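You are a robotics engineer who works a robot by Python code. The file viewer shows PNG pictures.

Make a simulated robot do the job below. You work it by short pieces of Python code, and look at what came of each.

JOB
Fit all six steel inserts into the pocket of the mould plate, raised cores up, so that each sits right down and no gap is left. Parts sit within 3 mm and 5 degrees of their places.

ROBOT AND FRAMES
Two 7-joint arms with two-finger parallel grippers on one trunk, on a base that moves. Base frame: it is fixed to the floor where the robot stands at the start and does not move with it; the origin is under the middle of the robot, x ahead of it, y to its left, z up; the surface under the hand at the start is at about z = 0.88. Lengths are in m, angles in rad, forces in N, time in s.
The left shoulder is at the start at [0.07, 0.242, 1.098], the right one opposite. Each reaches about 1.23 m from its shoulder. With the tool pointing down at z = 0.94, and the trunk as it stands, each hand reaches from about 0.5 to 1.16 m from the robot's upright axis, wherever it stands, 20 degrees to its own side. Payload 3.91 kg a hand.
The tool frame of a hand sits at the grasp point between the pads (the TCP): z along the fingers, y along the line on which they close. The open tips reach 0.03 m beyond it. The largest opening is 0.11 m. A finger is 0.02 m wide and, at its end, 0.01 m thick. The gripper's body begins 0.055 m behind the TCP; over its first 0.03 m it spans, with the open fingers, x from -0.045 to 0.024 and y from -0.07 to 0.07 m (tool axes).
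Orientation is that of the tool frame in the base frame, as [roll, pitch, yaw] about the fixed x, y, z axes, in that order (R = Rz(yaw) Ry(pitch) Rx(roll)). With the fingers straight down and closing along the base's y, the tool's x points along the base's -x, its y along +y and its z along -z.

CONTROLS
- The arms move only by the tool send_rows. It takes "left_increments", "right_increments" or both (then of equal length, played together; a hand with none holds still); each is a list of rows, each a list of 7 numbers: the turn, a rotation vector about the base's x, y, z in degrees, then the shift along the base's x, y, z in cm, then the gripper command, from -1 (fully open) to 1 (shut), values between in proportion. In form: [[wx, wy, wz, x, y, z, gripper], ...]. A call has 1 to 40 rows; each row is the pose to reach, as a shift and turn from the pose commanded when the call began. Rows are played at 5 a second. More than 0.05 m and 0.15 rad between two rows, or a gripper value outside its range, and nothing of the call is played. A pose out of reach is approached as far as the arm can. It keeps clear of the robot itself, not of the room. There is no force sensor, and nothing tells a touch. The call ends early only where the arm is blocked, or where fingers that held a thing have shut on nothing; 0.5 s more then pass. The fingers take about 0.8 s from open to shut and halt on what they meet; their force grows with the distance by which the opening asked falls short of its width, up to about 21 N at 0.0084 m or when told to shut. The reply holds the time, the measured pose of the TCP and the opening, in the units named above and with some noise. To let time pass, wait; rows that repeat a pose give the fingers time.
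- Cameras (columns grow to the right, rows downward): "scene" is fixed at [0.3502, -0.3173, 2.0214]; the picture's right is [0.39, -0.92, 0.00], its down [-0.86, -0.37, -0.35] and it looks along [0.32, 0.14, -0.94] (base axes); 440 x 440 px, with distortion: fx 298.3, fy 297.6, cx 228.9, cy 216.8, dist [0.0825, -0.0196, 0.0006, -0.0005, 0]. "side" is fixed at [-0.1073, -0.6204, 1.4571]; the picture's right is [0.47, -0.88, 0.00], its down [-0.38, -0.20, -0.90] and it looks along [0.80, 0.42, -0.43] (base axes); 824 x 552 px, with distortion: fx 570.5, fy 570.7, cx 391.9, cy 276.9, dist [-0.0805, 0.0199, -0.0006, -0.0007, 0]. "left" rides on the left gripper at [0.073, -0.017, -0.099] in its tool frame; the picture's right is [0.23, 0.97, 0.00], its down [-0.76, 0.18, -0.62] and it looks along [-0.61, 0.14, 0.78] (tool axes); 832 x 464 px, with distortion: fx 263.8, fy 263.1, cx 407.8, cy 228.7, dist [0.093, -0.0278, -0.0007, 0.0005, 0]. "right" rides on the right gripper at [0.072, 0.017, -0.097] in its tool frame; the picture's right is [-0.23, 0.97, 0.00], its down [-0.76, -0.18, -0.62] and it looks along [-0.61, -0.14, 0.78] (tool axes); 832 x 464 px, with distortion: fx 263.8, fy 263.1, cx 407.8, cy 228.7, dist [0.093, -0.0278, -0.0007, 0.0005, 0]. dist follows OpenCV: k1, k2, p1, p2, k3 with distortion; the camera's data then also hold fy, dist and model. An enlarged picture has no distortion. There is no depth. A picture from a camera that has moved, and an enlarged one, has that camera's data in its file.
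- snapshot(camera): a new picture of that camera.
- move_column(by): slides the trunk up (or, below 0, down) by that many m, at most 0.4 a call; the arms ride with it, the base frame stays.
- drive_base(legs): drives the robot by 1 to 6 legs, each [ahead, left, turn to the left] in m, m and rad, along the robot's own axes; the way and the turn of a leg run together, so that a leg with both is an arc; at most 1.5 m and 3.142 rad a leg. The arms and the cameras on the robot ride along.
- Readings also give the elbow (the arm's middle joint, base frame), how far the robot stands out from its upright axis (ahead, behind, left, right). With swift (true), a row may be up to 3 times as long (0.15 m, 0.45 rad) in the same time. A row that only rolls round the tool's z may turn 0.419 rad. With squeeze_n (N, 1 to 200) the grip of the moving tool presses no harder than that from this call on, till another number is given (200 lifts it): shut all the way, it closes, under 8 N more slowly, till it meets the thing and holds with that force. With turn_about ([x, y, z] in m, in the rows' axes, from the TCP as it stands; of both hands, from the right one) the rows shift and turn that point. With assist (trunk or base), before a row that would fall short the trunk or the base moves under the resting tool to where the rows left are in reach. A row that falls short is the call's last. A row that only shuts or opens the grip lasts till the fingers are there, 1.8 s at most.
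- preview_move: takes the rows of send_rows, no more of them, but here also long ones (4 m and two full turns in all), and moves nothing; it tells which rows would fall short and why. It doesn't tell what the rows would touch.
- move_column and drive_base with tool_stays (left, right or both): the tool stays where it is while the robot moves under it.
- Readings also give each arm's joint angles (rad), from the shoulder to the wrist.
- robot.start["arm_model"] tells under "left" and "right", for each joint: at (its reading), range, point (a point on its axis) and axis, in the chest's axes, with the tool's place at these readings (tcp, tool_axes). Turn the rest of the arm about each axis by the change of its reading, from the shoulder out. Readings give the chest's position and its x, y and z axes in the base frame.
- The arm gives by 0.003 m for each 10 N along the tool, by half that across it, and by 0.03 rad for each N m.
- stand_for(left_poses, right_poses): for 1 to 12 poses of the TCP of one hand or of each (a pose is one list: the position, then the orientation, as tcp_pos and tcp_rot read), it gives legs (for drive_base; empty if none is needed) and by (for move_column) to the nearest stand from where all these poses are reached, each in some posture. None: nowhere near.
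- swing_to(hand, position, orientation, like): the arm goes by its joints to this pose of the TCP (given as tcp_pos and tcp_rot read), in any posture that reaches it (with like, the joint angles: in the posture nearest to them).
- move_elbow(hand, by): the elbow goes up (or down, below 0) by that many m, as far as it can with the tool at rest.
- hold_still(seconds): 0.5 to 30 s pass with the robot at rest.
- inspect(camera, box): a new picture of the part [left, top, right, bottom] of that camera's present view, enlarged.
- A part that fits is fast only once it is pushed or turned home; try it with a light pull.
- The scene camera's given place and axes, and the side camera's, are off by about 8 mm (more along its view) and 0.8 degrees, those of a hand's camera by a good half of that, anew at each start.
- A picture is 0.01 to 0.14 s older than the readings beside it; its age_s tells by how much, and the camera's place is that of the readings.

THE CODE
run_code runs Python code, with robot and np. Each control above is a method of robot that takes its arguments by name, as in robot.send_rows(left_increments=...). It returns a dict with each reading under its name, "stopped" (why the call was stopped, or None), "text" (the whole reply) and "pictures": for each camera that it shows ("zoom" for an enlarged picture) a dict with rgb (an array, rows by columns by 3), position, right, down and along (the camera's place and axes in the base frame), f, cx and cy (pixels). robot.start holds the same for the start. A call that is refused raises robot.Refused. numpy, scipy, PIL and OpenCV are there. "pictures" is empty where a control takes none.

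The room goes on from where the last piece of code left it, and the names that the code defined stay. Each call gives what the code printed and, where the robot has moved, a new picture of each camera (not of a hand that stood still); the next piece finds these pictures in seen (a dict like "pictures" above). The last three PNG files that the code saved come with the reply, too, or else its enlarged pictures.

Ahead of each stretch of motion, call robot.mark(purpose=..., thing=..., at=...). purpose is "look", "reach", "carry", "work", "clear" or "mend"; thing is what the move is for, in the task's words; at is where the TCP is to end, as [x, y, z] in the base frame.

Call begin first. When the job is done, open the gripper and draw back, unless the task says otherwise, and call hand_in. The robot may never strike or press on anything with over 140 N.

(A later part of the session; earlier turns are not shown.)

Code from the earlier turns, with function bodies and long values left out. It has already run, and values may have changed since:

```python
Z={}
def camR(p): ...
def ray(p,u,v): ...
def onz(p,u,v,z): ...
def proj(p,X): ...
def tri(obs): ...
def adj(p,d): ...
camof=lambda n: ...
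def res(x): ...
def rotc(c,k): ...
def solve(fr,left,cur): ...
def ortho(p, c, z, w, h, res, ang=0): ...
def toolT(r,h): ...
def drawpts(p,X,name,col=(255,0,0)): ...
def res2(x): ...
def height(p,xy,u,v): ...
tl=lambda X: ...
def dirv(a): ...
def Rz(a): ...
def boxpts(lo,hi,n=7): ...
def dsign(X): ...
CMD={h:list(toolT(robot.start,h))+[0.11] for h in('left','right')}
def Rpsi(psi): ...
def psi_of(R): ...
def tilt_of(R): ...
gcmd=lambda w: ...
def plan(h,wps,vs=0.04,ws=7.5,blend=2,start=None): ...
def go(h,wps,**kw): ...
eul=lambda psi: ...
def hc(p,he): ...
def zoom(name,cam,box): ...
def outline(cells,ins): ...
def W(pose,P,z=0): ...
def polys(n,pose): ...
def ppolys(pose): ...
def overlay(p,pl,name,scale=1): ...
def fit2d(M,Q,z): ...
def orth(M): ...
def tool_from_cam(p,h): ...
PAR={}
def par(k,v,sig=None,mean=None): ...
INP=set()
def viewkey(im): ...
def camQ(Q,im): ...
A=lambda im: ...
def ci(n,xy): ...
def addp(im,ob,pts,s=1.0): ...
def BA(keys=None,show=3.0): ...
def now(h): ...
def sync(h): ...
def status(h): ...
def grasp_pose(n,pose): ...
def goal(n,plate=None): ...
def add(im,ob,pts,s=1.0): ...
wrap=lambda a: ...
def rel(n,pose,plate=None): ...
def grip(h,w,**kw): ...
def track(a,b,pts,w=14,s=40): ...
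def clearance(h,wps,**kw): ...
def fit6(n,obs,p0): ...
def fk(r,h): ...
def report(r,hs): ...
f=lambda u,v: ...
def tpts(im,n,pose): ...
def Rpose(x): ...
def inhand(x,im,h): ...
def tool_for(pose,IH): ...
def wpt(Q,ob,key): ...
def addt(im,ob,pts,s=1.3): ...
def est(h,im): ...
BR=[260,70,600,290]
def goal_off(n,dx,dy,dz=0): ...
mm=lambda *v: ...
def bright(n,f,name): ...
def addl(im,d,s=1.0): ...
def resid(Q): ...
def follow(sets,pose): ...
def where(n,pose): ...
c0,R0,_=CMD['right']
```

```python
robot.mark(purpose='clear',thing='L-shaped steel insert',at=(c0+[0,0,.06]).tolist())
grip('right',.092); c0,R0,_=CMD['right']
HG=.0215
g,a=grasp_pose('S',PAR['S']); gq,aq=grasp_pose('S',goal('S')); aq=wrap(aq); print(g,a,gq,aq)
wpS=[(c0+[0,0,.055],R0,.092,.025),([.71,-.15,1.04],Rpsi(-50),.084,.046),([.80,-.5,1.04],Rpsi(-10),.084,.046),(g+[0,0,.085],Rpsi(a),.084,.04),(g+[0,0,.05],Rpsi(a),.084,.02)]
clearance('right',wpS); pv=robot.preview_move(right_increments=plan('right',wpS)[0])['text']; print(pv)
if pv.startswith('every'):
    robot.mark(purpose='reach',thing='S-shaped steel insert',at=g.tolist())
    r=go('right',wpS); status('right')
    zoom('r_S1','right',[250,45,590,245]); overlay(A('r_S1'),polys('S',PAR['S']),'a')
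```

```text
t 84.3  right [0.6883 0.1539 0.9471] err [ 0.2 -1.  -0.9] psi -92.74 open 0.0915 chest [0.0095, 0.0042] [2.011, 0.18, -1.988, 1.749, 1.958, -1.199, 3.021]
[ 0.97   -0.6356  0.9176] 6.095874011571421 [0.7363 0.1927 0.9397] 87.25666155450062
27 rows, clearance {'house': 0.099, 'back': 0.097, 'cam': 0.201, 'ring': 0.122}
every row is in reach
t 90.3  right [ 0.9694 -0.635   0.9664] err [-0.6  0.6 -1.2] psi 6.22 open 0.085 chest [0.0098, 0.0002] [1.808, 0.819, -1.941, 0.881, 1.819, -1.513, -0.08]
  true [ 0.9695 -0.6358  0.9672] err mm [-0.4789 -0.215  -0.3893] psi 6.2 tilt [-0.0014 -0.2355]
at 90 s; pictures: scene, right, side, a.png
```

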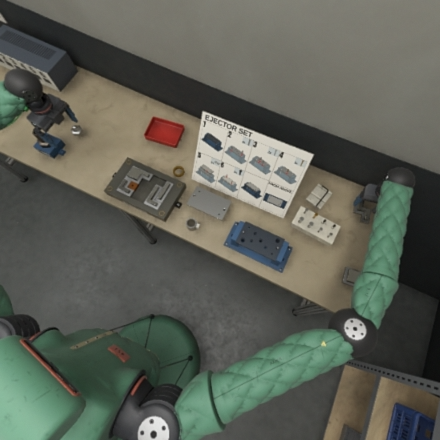

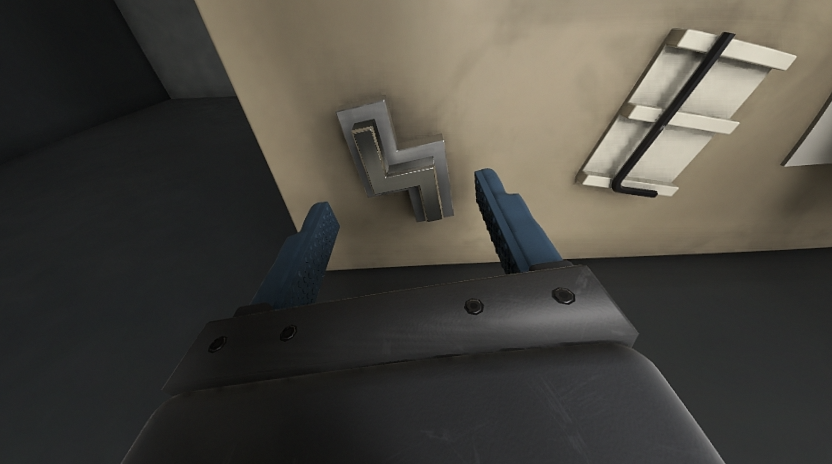

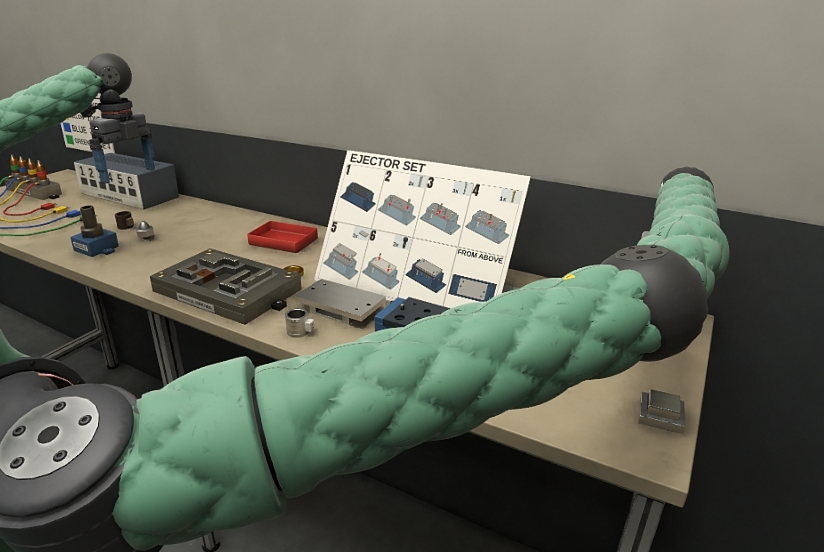

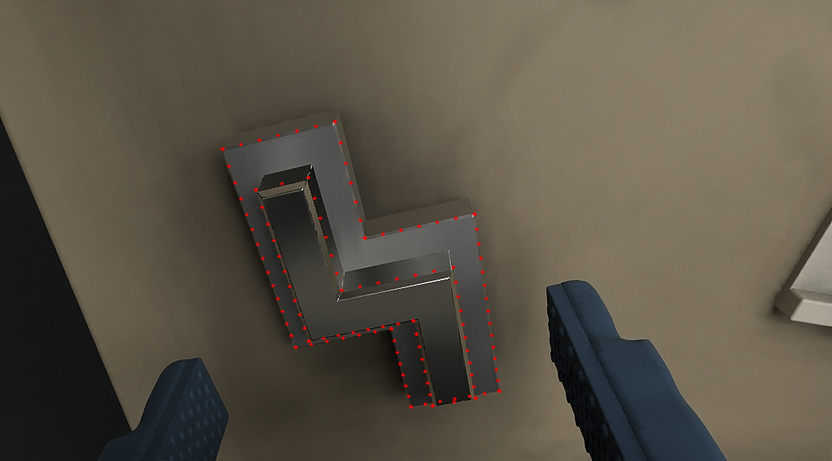

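```python
CMD['right'][0]=CMD['right'][0]+[-.0004,0,-.001]
r=go('right',[(g+[0,0,.028],Rpsi(a),.084,.02),(g,Rpsi(a),.084,.012)]); t,R=status('right')
r=grip('right',0); status('right')
zoom('r_S2','right',BR); tp=tpts('r_S2','S',PAR['S'])
if abs(r['right_opening']-.0634)<.0015:
    robot.mark(purpose='carry',thing='S-shaped steel insert',at=gq.tolist())
    r=go('right',[(g+[0,0,.014],Rpsi(a),0,.007)],blend=1); status('right')
    zoom('r_S3','right',BR); bright('r_S3',.7,'b')
    print(np.median(np.abs(track('r_S2','r_S3',tp)[:,:2]),0))
```

```text
t 92.5  right [ 0.9692 -0.6355  0.9173] err [-0.8  0.1 -0.3] psi 6.22 open 0.085 chest [0.0098, 0.0002] [1.761, 0.819, -1.955, 0.887, 1.827, -1.456, -0.079]
  true [ 0.9703 -0.6365  0.918 ] err mm [ 0.2929 -0.9237  0.4378] psi 6.16 tilt [ 0.0215 -0.1039]
t 94.3  right [ 0.9692 -0.6354  0.9175] err [-0.8  0.2 -0.1] psi 6.22 open 0.0632 chest [0.01, 0.0001] [1.759, 0.819, -1.953, 0.885, 1.826, -1.459, -0.08]
  true [ 0.9703 -0.6363  0.9183] err mm [ 0.3091 -0.7183  0.6885] psi 6.21 tilt [0.049  0.0091]
t 95.4  right [ 0.9705 -0.6362  0.9317] err [ 0.5 -0.6  0.1] psi 6.22 open 0.0632 chest [0.0105, -0.0003] [1.772, 0.819, -1.944, 0.883, 1.82, -1.478, -0.08]
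  true [ 0.9705 -0.6356  0.931 ] err mm [ 0.5332  0.0381 -0.6402] psi 6.17 tilt [0.0522 0.1093]
[0.04 0.02]
at 95 s; pictures: scene, right, side, b.png
```

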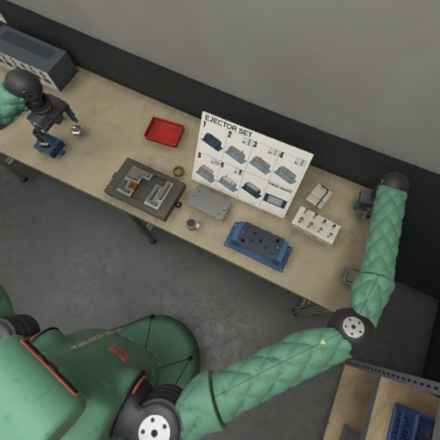

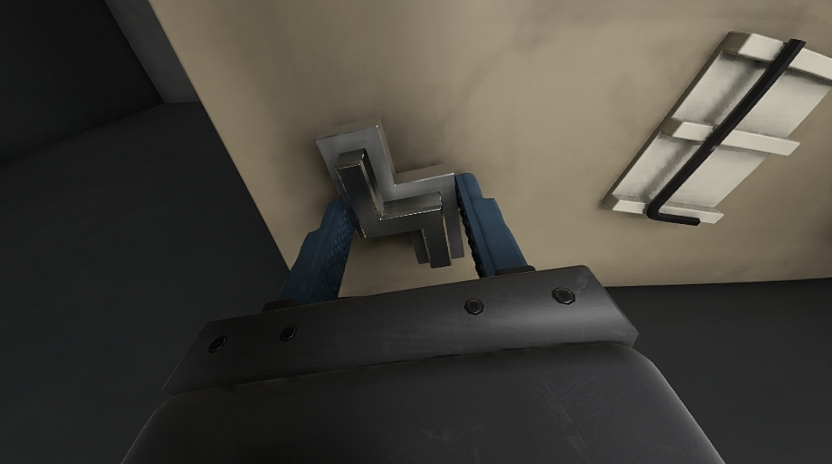

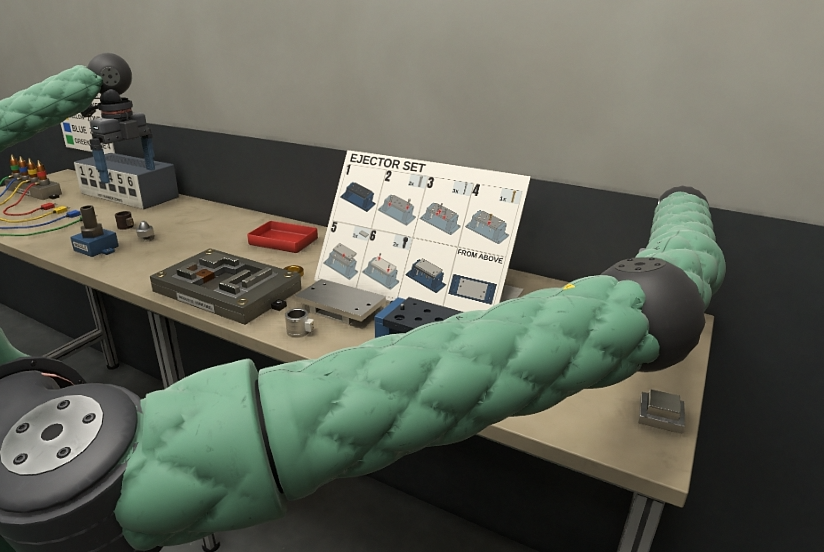

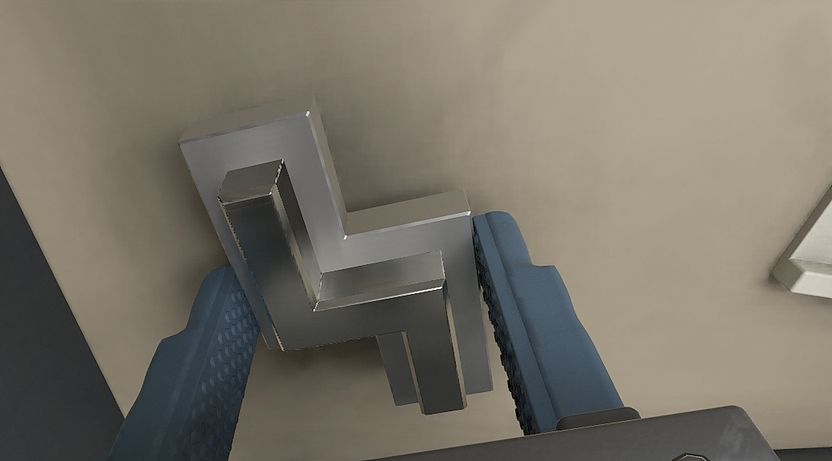

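```python
SOBS=[(.0005,0,{(0,0):(179,144),(0,1):(307,113),(1,1):(344,238),(1,2):(469,213),(3,2):(491,390),(3,1):(396,406),(2,0):(269,349)}),(.0106,.0151,{(0,0):(224,204),(0,1):(270,194),(1,1):(313,311),(1,2):(441,287),(3,2):(462,409),(3,1):(425,415),(2,1):(406,330),(2,0):(286,351)})]
xS=fit6('S',[('r_S3',*o) for o in SOBS],PAR['S']); IH=inhand(xS,'r_S3','right'); print(IH[0],psi_of(IH[1]),tilt_of(IH[1]))
gq,Rq=tool_for(goal_off('S',.2,-.2),IH); print(gq,psi_of(Rq))
wp=[(g+[-.03,0,.11],Rpsi(a),0,.022),([.76,-.47,1.04],Rpsi(25),0,.036),([.71,-.15,1.04],Rpsi(55),0,.036),(gq+[0,-.01,.065],Rq,0,.036),(gq+[0,0,.042],Rq,0,.015),(gq+[0,0,.021],Rq,0,.01)]
cl=clearance('right',wp,blend=3); rows,_=plan('right',wp,blend=3); pv=robot.preview_move(right_increments=rows)['text']; print(pv)
if pv.startswith('every') and cl>.05:
    r=go('right',wp,blend=3); status('right')
    zoom('r_S5','right',BR); bright('r_S5',.7,'a')
    zoom('r_S6','right',[200,0,700,280]); bright('r_S6',.7,'b')
    zoom('l_S6','left',[300,210,460,300]); overlay(A('l_S6'),polys('S',goal_off('S',0,0,21)),'c')
```

```text
fit [ 0.9267 -0.6723  0.9082  6.144  -0.2645  0.1556] rms 0.54
[0.0474 0.0318 0.023 ] 0.026511309462217837 [ 0.31   -0.0799]
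[0.7367 0.1919 0.9412] 87.28317286396283
37 rows, clearance {'house': 0.121, 'back': 0.118, 'cam': 0.179, 'ring': 0.143}
every row is in reach
t 103.8  right [0.7357 0.1912 0.963 ] err [-1.  -0.7  0.8] psi 87.01 open 0.0632 chest [0.0104, 0.0045] [1.834, 0.159, -1.778, 1.581, 1.831, -1.401, -0.145]
  true [0.7364 0.1919 0.9639] err mm [-0.3751 -0.0552  1.7133] psi 86.86 tilt [0.1766 0.3324]
at 104 s; pictures: scene, right, side, a.png, b.png, c.png
```

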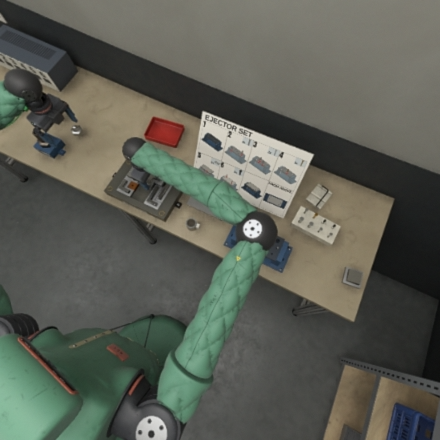

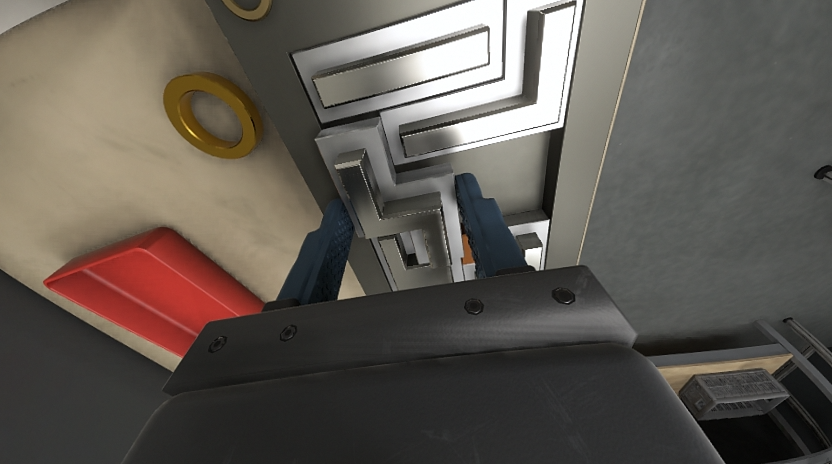

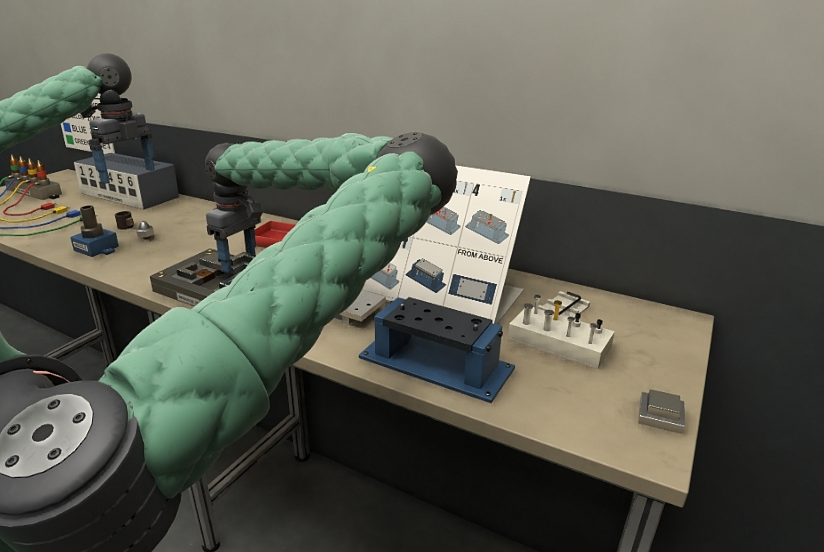

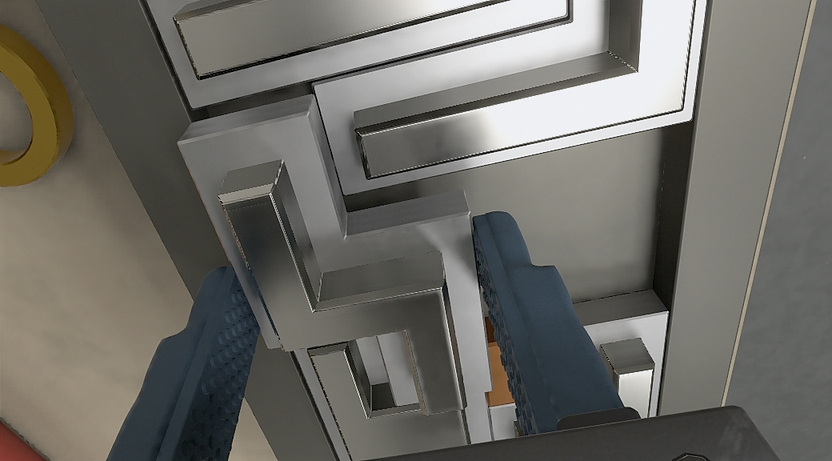

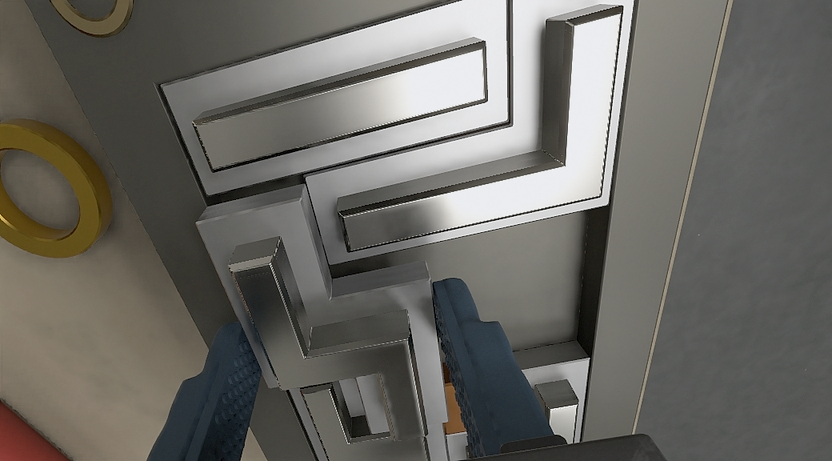

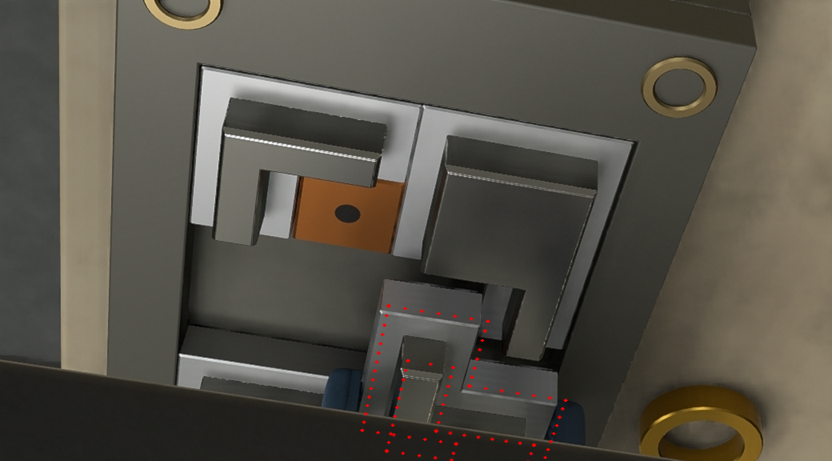

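```python
par('S2',np.r_[goal_off('S',0,0,22),0,0],[.02,.02,.02,5,1,1])
addp('r_S5','S2',{k:v for k,v in SOBS[0][2].items() if k!=(3,1)}); addt('r_S5','S2',SOBS[1][2])
addp('r_S5','I3',{(3,1):(193,108),(0,1):(568,19)}); addp('r_S5','L4',{(0,1):(314,86),(0,0):(345,195),(3,0):(691,120),(2,1):(572,23)}); addp('r_S5','V3',{(2,0):(667,313)}); addl('r_S5',{'near':[(710,0),(659,415)],'far':[(141,0),(338,460)],'ofar':[(35,0),(279,460)]})
add('r_S6','plate',{('p',1):(157,83)}); addp('r_S6','I3',{(3,0):(162,85)})
addp('l_S6','S2',{(3,2):(379,311),(3,1):(478,326),(2,0):(557,404)}); addt('l_S6','S2',{(3,2):(403,375),(3,1):(438,380)}); addp('l_S6','L4',{(3,0):(180,354)})
BA(['S2',viewkey('r_S5')],show=3.9); rel('S',PAR['S2']); print(PAR['S2'],PAR[viewkey('r_S5')])
FP=[('r_S5',BR,[(199,78,.015),(568,21,0),(367,179,.015),(691,120,0),(667,313,0),(638,72,.015)]),('r_S6',[200,0,700,280],[(159,84,0),(486,42,.015),(196,124,.015)])]
```

```text
rms 0.9248323467724158
  bad l_V10 plate ('c', 1) [-2.2173 -3.3802]
  bad l_P6 P2 3 [-4.7455 -0.9243]
  bad r_L16 plate ('p', 0) [ 2.7044 -2.9029]
S off mm [-2.13 -0.28 22.92] yaw 0.06 corner z [22.6 22.8 23.  23.1 23.2 23.  22.9 22.8]
[ 0.7639  0.1431  0.9408 87.3187  0.1839  0.3012] [-0.0014  0.0001 -0.0003  0.0013 -0.0005  0.0033]
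at 104 s; pictures: none, as the robot has not moved
```

```python
c0,R0,_=CMD['right']
r=go('right',[(c0+mm(1.8,.2,-5),R0,0,.003)],blend=0)
d=where('S',PAR['S2']); c0,R0,_=CMD['right']; dx=-.3-d[0]; dy=-.1-d[1]
if abs(dx)<1.5 and abs(dy)<1.5:
    r=go('right',[(c0+mm(dx,dy,-1.5),R0,0,.002),(c0+mm(dx,dy,12-d[2]),R0,0,.003),(c0+mm(dx+.8,dy,8-d[2]),R0,0,.003)],blend=0); status('right')
    d=where('S',PAR['S2']); print(np.median(np.abs(track('r_S5','r_S5n',tp,s=10)[:,:2]),0))
bright('r_S5n',.7,'a'); zoom('l_S7','left',[300,210,460,300]); bright('l_S7',.8,'b')
```

```text
t 104.6  right [0.7382 0.1907 0.9577] err [-0.3 -1.3  0.5] psi 87.01 open 0.0632 chest [0.0105, 0.0046] [1.827, 0.157, -1.78, 1.578, 1.826, -1.398, -0.145]
8 pts, rms px 0.2
S off mm [-0.31 -0.23 17.5 ] yaw 0.07 corner z [17.2 17.4 17.6 17.7 17.8 17.6 17.4 17.3]
t 105.8  right [0.7375 0.1922 0.9481] err [-1.8  0.1  0.4] psi 87.47 open 0.0632 chest [0.0098, 0.0045] [1.815, 0.154, -1.784, 1.571, 1.819, -1.396, -0.155]
  true [0.7389 0.1926 0.9499] err mm [-0.4205  0.4915  2.2503] psi 87.37 tilt [-0.0204  0.6828]
6 pts, rms px 0.33
S off mm [0.33 0.57 9.16] yaw 0.38 corner z [8.8 9.  9.2 9.3 9.5 9.3 9.1 9. ]
[0.135 0.09 ]
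at 106 s; pictures: scene, right, side, a.png, b.png
```

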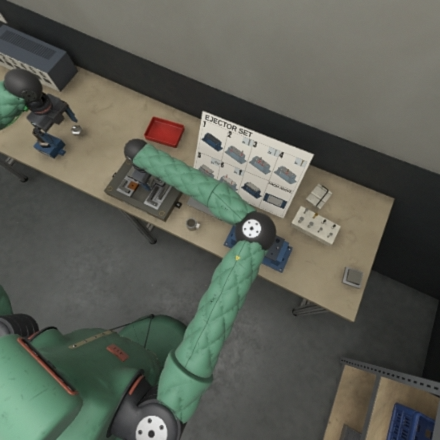

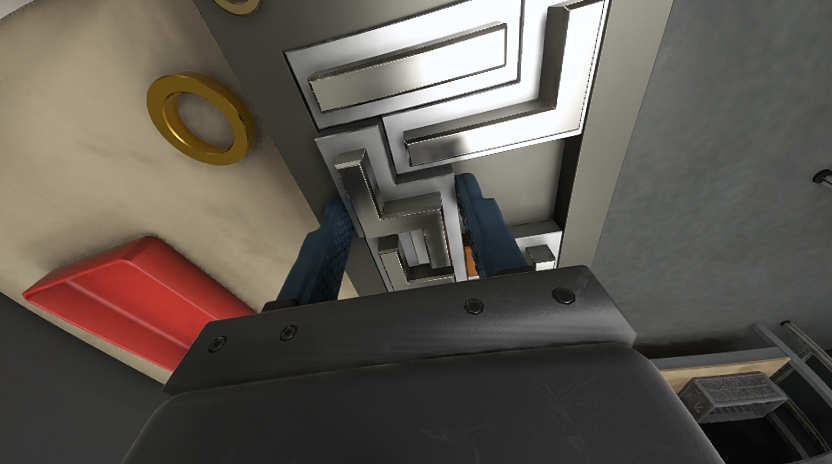

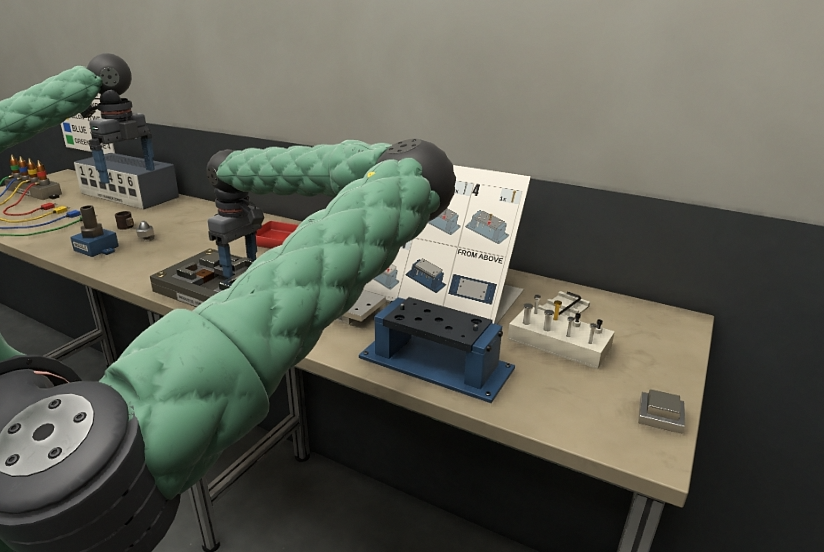

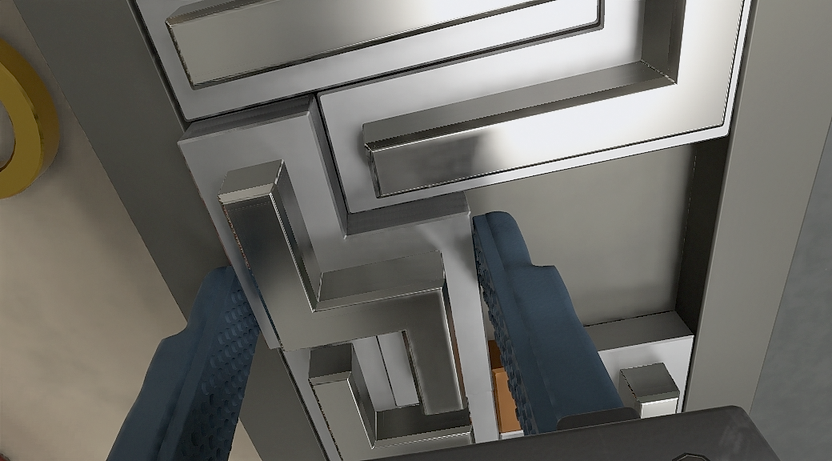

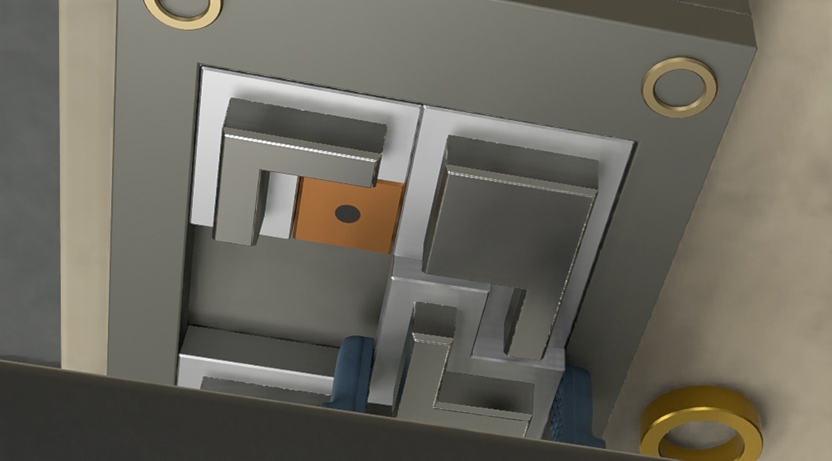

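```python
c0,R0,_=CMD['right']
grip('right',.072)
zoom('r_S8','right',BR); bright('r_S8',.7,'a'); zoom('l_S8','left',[300,210,460,300]); bright('l_S8',.8,'b')
zoom('sd_S8','side',[195,225,275,290]); bright('sd_S8',.7,'c')
```

```text
t 106.6  right [0.7396 0.193  0.9488] err [0.3 0.9 1.1] psi 87.41 open 0.0727 chest [0.0099, 0.0045] [1.815, 0.154, -1.785, 1.573, 1.812, -1.391, -0.154]
at 107 s; pictures: scene, right, side, a.png, b.png, c.png
```

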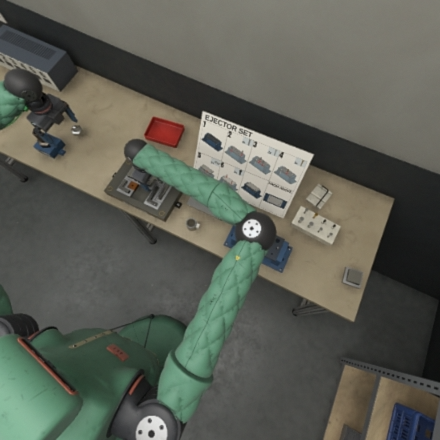

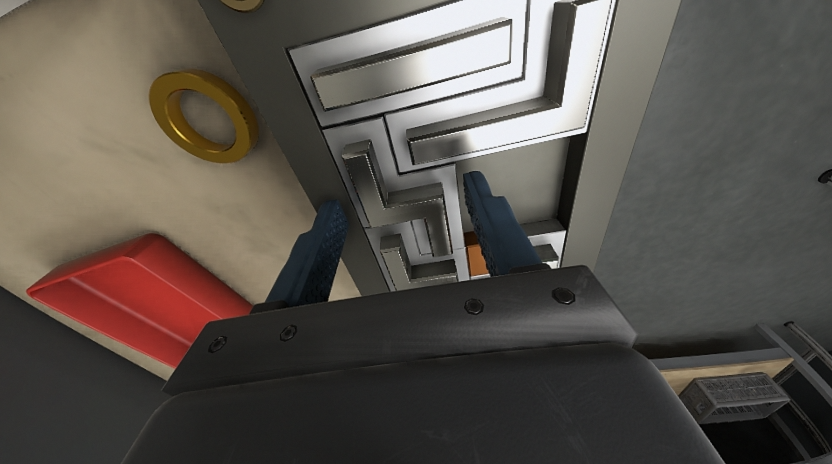

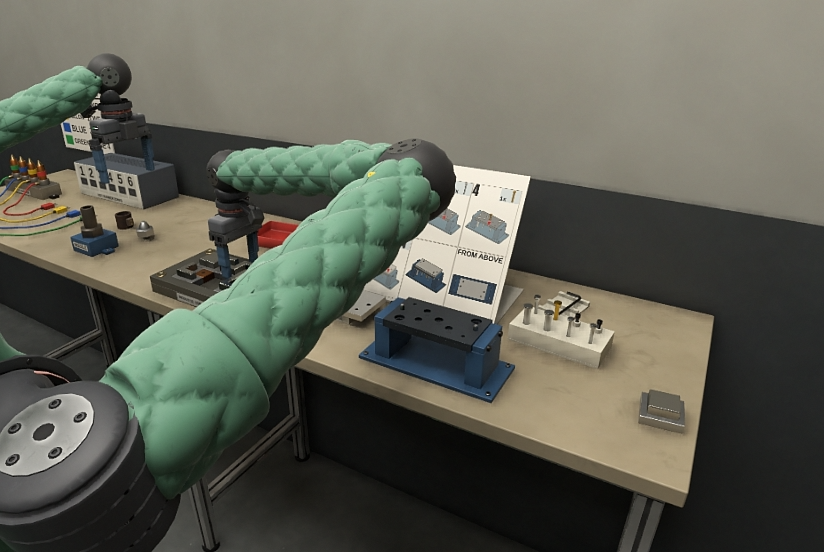

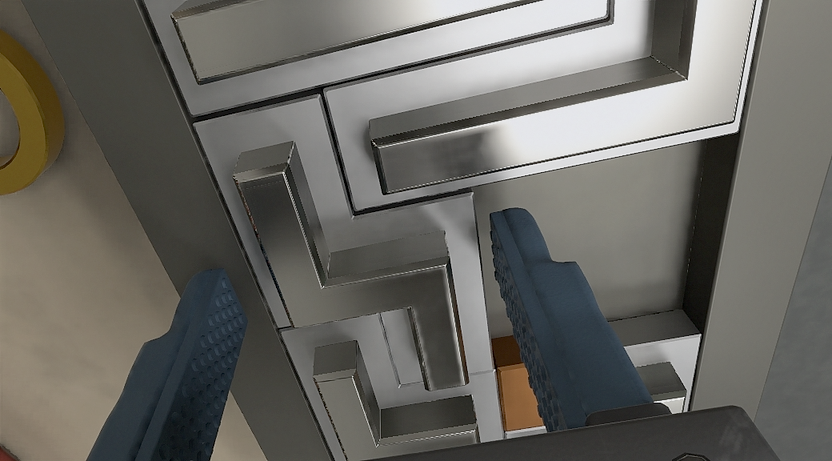

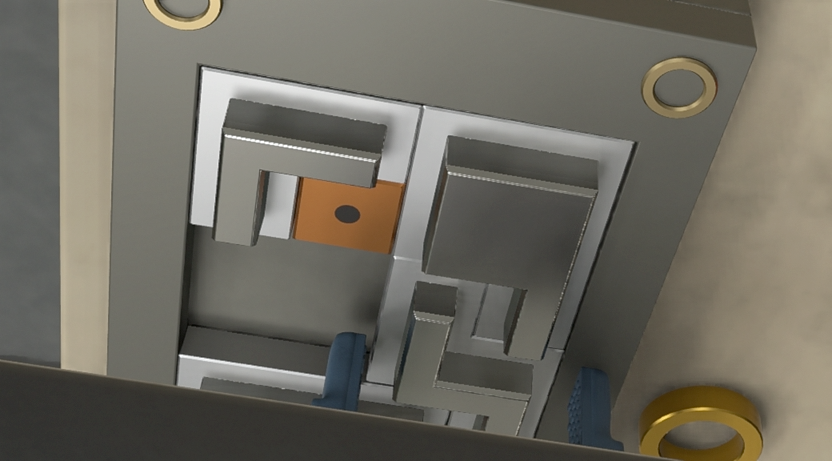

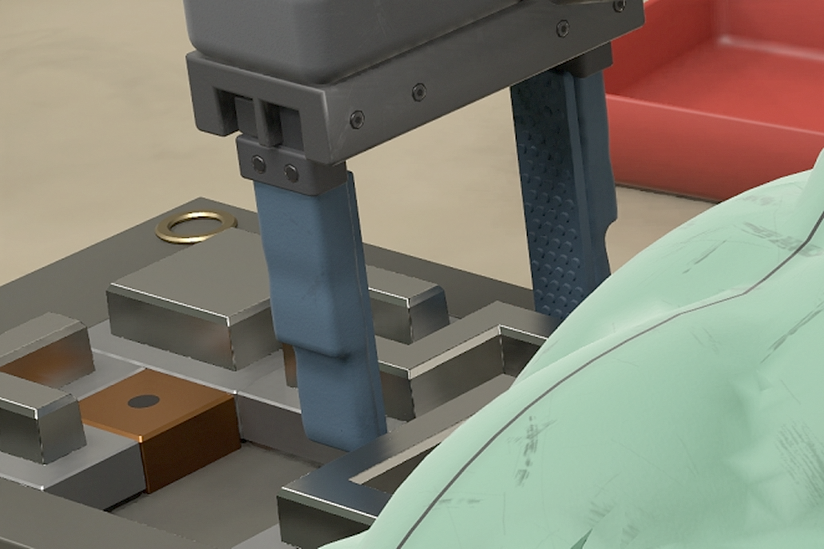

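```python
par('S3',goal('S'),[.003,.003,.02,1]); INP.add('S3')
addp('r_S8','S3',{(0,0):(194,124),(0,1):(319,95),(1,1):(353,216),(1,2):(472,193),(3,2):(494,371),(2,0):(281,328)}); addt('r_S8','S3',{(0,0):(238,185),(0,1):(282,175),(1,1):(322,288),(1,2):(443,265),(3,2):(464,384),(3,1):(429,390),(2,1):(410,307)})
addp('r_S8','I3',{(3,1):(193,116),(0,1):(608,18)}); addp('r_S8','L4',{(0,1):(324,91),(0,0):(356,209),(3,0):(737,131)}); addp('r_S8','V3',{(2,0):(700,335)}); addl('r_S8',{'near':[(769,0),(690,411)],'far':[(137,0),(333,460)],'ofar':[(20,0),(270,460)]})
BA(['S3',viewkey('r_S8')],show=9); print(rel('S',PAR['S3'])[:,:2].round(1).tolist())
def on_tool_x(im,h,u,v,x0):
    t,R=tool_from_cam(Z[im],h); o,d=ray(camQ({k:v_ for k,v_ in PAR.items() if k[0]!='v'},im),u,v); o=R.T@(o-t); d=R.T@d; return ((o+d*(x0-o[0])/d[0])*1000).round(1)
for q_ in [(322,268),(314,300),(311,322),(405,282),(410,310),(411,338)]: print(on_tool_x('l_I5','left',*q_,.008))
for q_ in [(492,212),(527,213),(540,235),(551,260)]: print(on_tool_x('r_S8','right',*q_,.009)-[0,36.35,0])
```

```text
rms 0.9340572694520729
S off mm [ 0.22  0.59 -0.07] yaw -0.03 corner z [-0.1 -0.1 -0.1 -0.1 -0.1 -0.1 -0.1 -0.1]
[[0.2, 0.6], [0.2, 0.6], [0.2, 0.6], [0.2, 0.6], [0.2, 0.6], [0.2, 0.6], [0.2, 0.6], [0.2, 0.6]]
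[ 8.  -9.8 27.3]
[  8.  -10.9  12.8]
[  8.  -11.1   4.4]
[ 8.  10.  28.8]
[ 8.  10.3 16.6]
[8.  9.7 5.6]
[ 9.    1.95 32.3 ]
[ 9.   10.25 28.1 ]
[ 9.   10.85 16.1 ]
[ 9.   10.65  4.6 ]
at 107 s; pictures: none, as the robot has not moved
```

```python
robot.mark(purpose='work',thing='S-shaped steel insert',at=(c0+mm(2,0,1)).tolist())
r=go('right',[(c0+mm(0,0,1),R0,0,.002)],blend=0)
r=go('right',[(c0+mm(2.0,-.3,1),R0,0,.001)],blend=0)
zoom('r_S9','right',BR); bright('r_S9',.7,'a'); zoom('l_S9','left',[300,210,460,300]); bright('l_S9',.8,'b')
print(track('l_S8','l_S9',[(198,63),(637,141),(348,213),(415,316),(452,320),(507,354),(448,174),(590,197)],s=15))
```

```text
t 107.5  right [0.7385 0.1919 0.9498] err [-0.8 -0.2  1.1] psi 87.35 open 0.0456 chest [0.0092, 0.0043] [1.815, 0.152, -1.782, 1.567, 1.82, -1.4, -0.157]
t 108.2  right [0.7387 0.1919 0.9497] err [-2.6  0.2  1. ] psi 87.47 open 0.0456 chest [0.0088, 0.0047] [1.813, 0.154, -1.78, 1.566, 1.822, -1.4, -0.159]
[[ 1.89  0.54  0.98]
 [ 1.33  0.46  0.97]
 [ 1.44  0.17  0.98]
 [ 1.68  0.17  0.93]
 [ 1.58 -0.08  0.91]
 [ 1.64 -0.06  0.96]
 [ 1.52  0.2   0.94]
 [ 1.34  0.31  0.94]]
at 108 s; pictures: scene, right, side, a.png, b.png
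```

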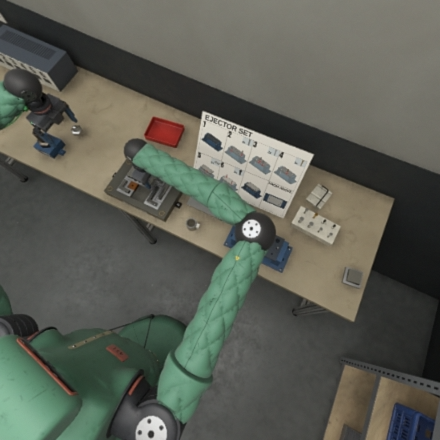

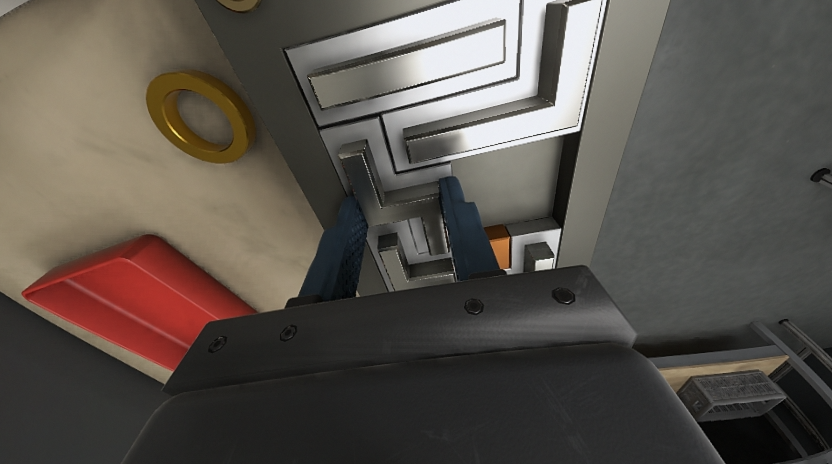

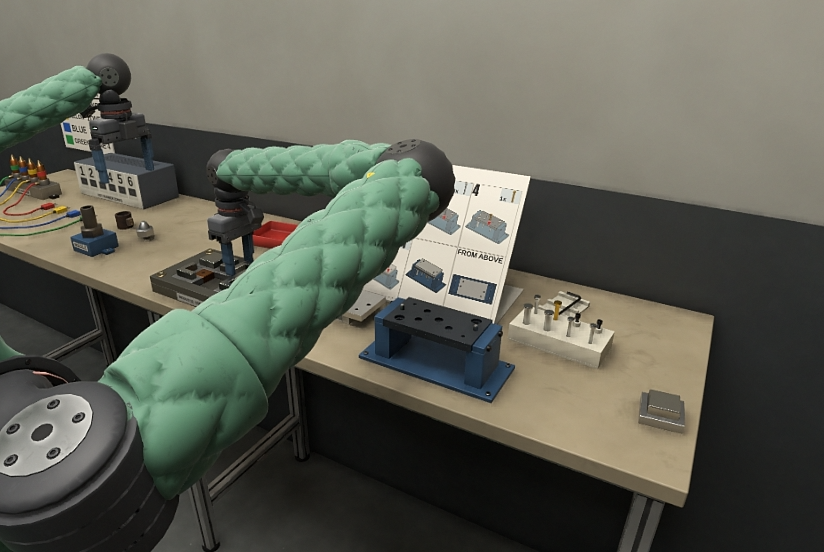

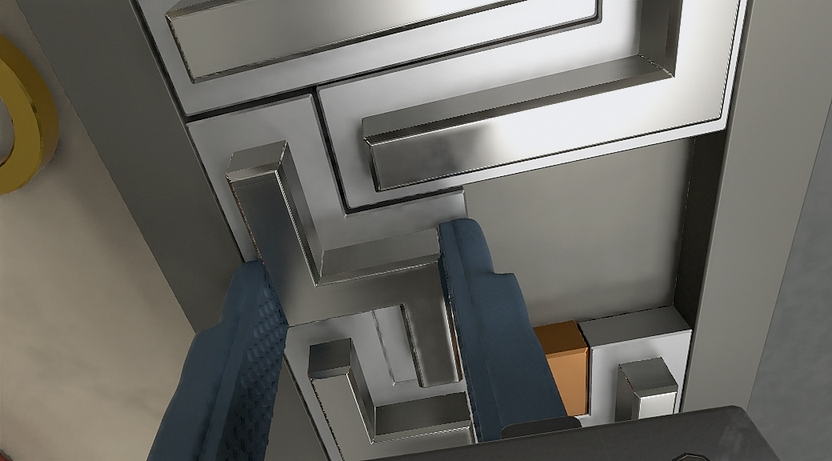

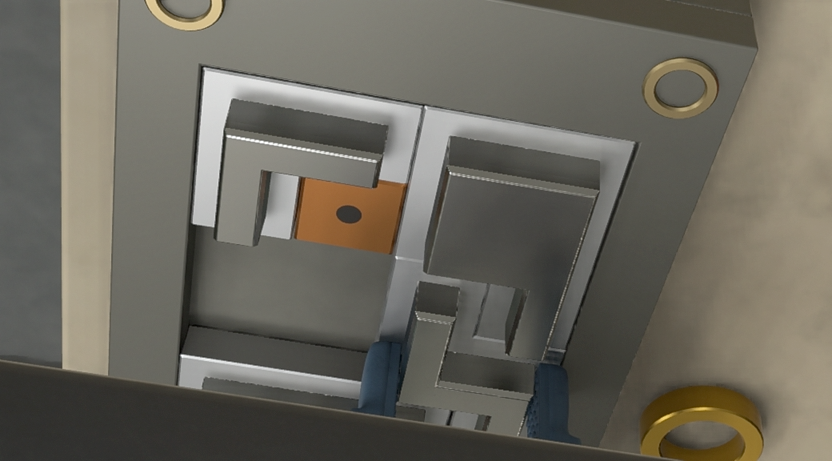

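```python
par('S4',goal('S'),[.003,.003,.02,1]); INP.add('S4')
addp('r_S9','S4',{(0,0):(187,123),(0,1):(309,94),(1,1):(344,215),(1,2):(462,191),(2,0):(276,327)}); addt('r_S9','S4',{(0,0):(232,183),(0,1):(275,173),(1,1):(315,286),(1,2):(436,263),(3,2):(456,381),(3,1):(422,387),(2,1):(402,305)})
addp('r_S9','I3',{(3,1):(187,115),(0,1):(597,17)}); addp('r_S9','L4',{(0,1):(316,89),(0,0):(347,207),(3,0):(724,128)}); addp('r_S9','V3',{(2,0):(690,331),(2,1):(592,347)}); addl('r_S9',{'near':[(755,0),(681,411)],'far':[(132,0),(328,460)],'ofar':[(18,0),(266,460)]})
BA(['S4',viewkey('r_S9')],show=9); print(rel('S',PAR['S4'])[:,:2].round(1).tolist())
zoom('r_S10','right',[300,105,440,185]); bright('r_S10',.7,'a'); zoom('r_S11','right',[345,205,495,290]); bright('r_S11',.7,'b')
```

```text
rms 0.9595927592275021
S off mm [ 0.73  0.81 -0.08] yaw 0.0 corner z [-0.1 -0.1 -0.1 -0.1 -0.1 -0.1 -0.1 -0.1]
[[0.7, 0.8], [0.7, 0.8], [0.7, 0.8], [0.7, 0.8], [0.7, 0.8], [0.7, 0.8], [0.7, 0.8], [0.7, 0.8]]
at 108 s; pictures: a.png, b.png
```

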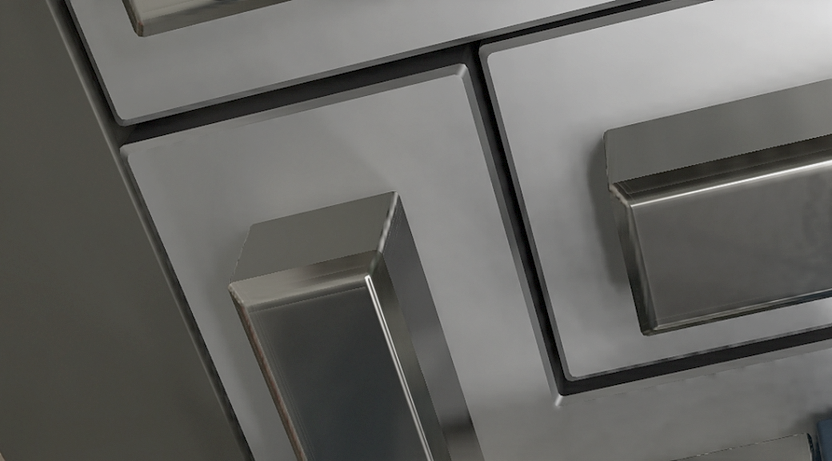

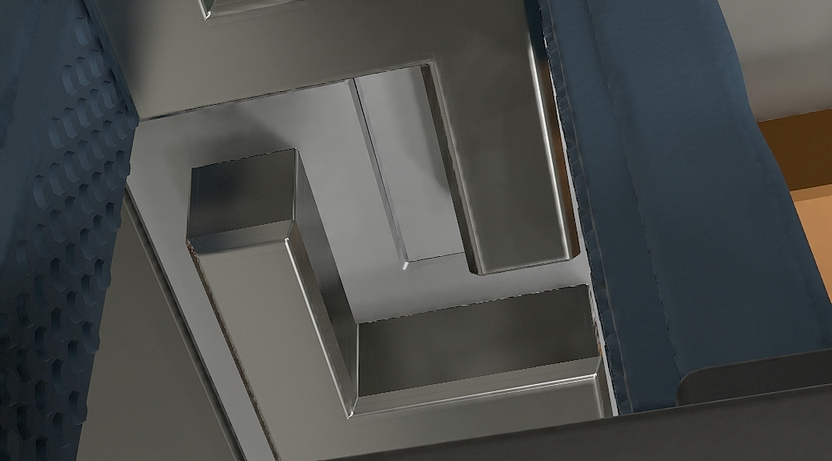

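```python
robot.mark(purpose='clear',thing='S-shaped steel insert',at=(c0+[0,0,.06]).tolist())
grip('right',.064); c0,R0,_=CMD['right']
HG=.0225
g,a=grasp_pose('O',PAR['O']); gq,aq=grasp_pose('O',goal('O')); aq=wrap(aq); print(g,a,gq,aq)
wpO=[(c0+[-.002,0,.055],R0,.064,.025),([.71,-.15,1.04],Rpsi(90),.084,.046),([.70,-.48,1.04],Rpsi(a),.084,.046),(g+[0,0,.085],Rpsi(a),.084,.04),(g+[0,0,.05],Rpsi(a),.084,.02)]
clearance('right',wpO); pv=robot.preview_move(right_increments=plan('right',wpO)[0])['text']; print(pv)
if pv.startswith('every'):
    robot.mark(purpose='reach',thing='square steel insert',at=g.tolist())
    r=go('right',wpO); status('right')
    zoom('r_O1','right',[250,45,590,245]); overlay(A('r_O1'),polys('O',PAR['O']),'a')
    zoom('sd_O1','side',[160,235,290,322]); bright('sd_O1',.8,'b')
```

```text
t 109.1  right [0.7423 0.1914 0.9491] err [ 1.  -0.3  0.4] psi 87.35 open 0.0639 chest [0.0099, 0.0045] [1.812, 0.155, -1.782, 1.566, 1.815, -1.396, -0.159]
[ 0.6939 -0.6706  0.9186] 93.9184643474674 [0.6733 0.2117 0.9407] 87.25666155450062
26 rows, clearance {'house': 0.128, 'back': 0.159, 'cam': 0.172, 'ring': 0.161}
every row is in reach
t 115.1  right [ 0.6948 -0.6703  0.9705] err [0.9 0.3 1.9] psi 93.94 open 0.0847 chest [0.0076, -0.0008] [1.936, 1.391, -1.864, 1.674, 1.641, -1.625, -1.363]
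  true [ 0.6954 -0.6707  0.9701] err mm [ 1.4267 -0.1923  1.5592] psi 93.8 tilt [0.052  0.1906]
at 115 s; pictures: scene, right, side, a.png, b.png
```

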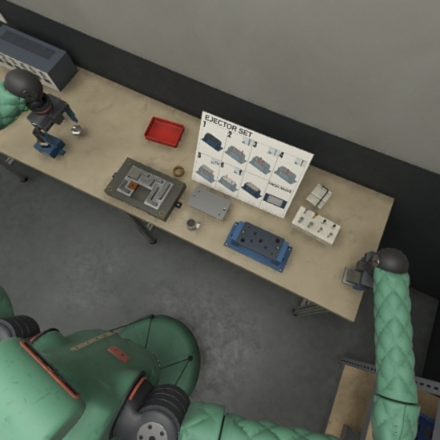

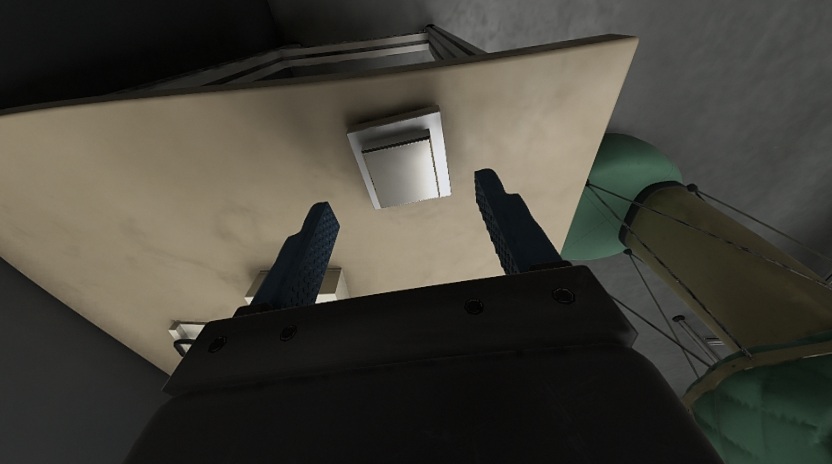

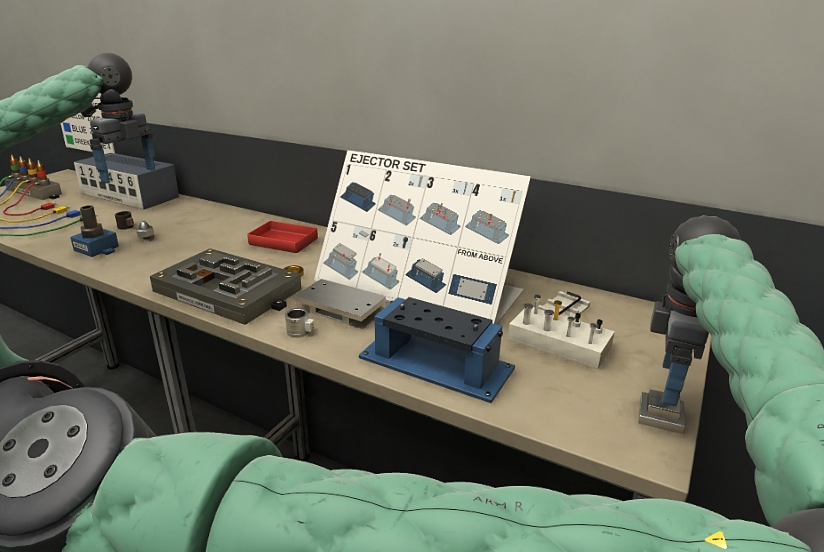

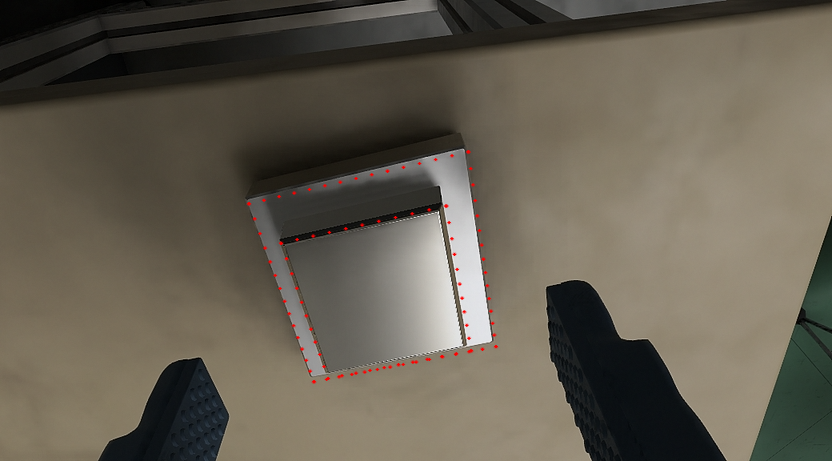

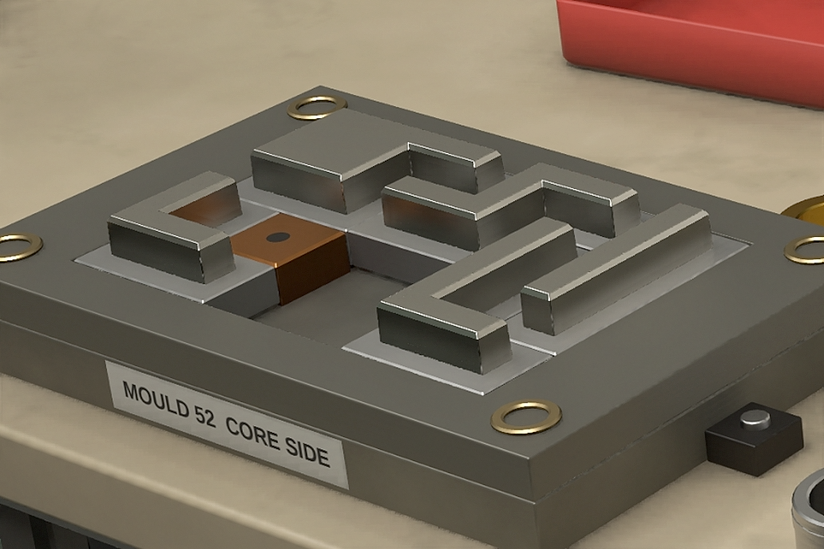

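```python
addp('r_O1','O',{(0,0):(464,148),(2,0):(246,199),(2,2):(311,376),(0,2):(492,342)}); addt('r_O1','O',{(0,0):(438,212),(2,0):(286,246),(2,2):(330,372),(0,2):(461,346)})
BA(['O',viewkey('r_O1')],show=9); CMD['right'][0]=est('right','r_O1')[0]; print(CMD['right'][0])
g,a=grasp_pose('O',PAR['O']); print(g,a)
r=go('right',[(g+[0,0,.028],Rpsi(a),.084,.02),(g,Rpsi(a),.084,.012)]); t,R=status('right')
r=grip('right',0); status('right')
zoom('r_O2','right',BR); tp=tpts('r_O2','O',PAR['O'])
if abs(r['right_opening']-.0634)<.0015:
    robot.mark(purpose='carry',thing='square steel insert',at=gq.tolist())
    r=go('right',[(g+[0,0,.014],Rpsi(a),0,.007)],blend=1); status('right')
    zoom('r_O3','right',BR); bright('r_O3',.7,'b')
    print(np.median(np.abs(track('r_O2','r_O3',tp)[:,:2]),0))
```

```text
rms 0.9532563475973991
[ 0.6947 -0.6701  0.9715]
[ 0.694  -0.6706  0.9185] 93.86789712634422
t 116.7  right [ 0.6944 -0.6712  0.9166] err [ 0.4 -0.6 -1.9] psi 93.94 open 0.0847 chest [0.0076, -0.0008] [1.881, 1.398, -1.904, 1.681, 1.62, -1.532, -1.365]
  true [ 0.694  -0.6709  0.9164] err mm [ 0.0331 -0.3215 -2.1782] psi 93.84 tilt [ 0.1236 -0.0458]
t 118.1  right [ 0.6944 -0.6715  0.9167] err [ 0.4 -0.9 -1.8] psi 93.83 open 0.0636 chest [0.0075, -0.0008] [1.88, 1.398, -1.902, 1.679, 1.621, -1.532, -1.367]
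  true [ 0.6945 -0.6698  0.9187] err mm [0.4907 0.841  0.1781] psi 93.87 tilt [0.2754 0.1347]
t 119.1  right [ 0.693  -0.6718  0.9317] err [-1.  -1.2 -0.8] psi 93.83 open 0.0635 chest [0.008, -0.0013] [1.888, 1.401, -1.885, 1.681, 1.625, -1.559, -1.367]
  true [ 0.6927 -0.6716  0.9313] err mm [-1.3087 -1.0093 -1.284 ] psi 93.82 tilt [0.3112 0.1723]
[0.01 0.03]
at 119 s; pictures: scene, right, side, b.png
```

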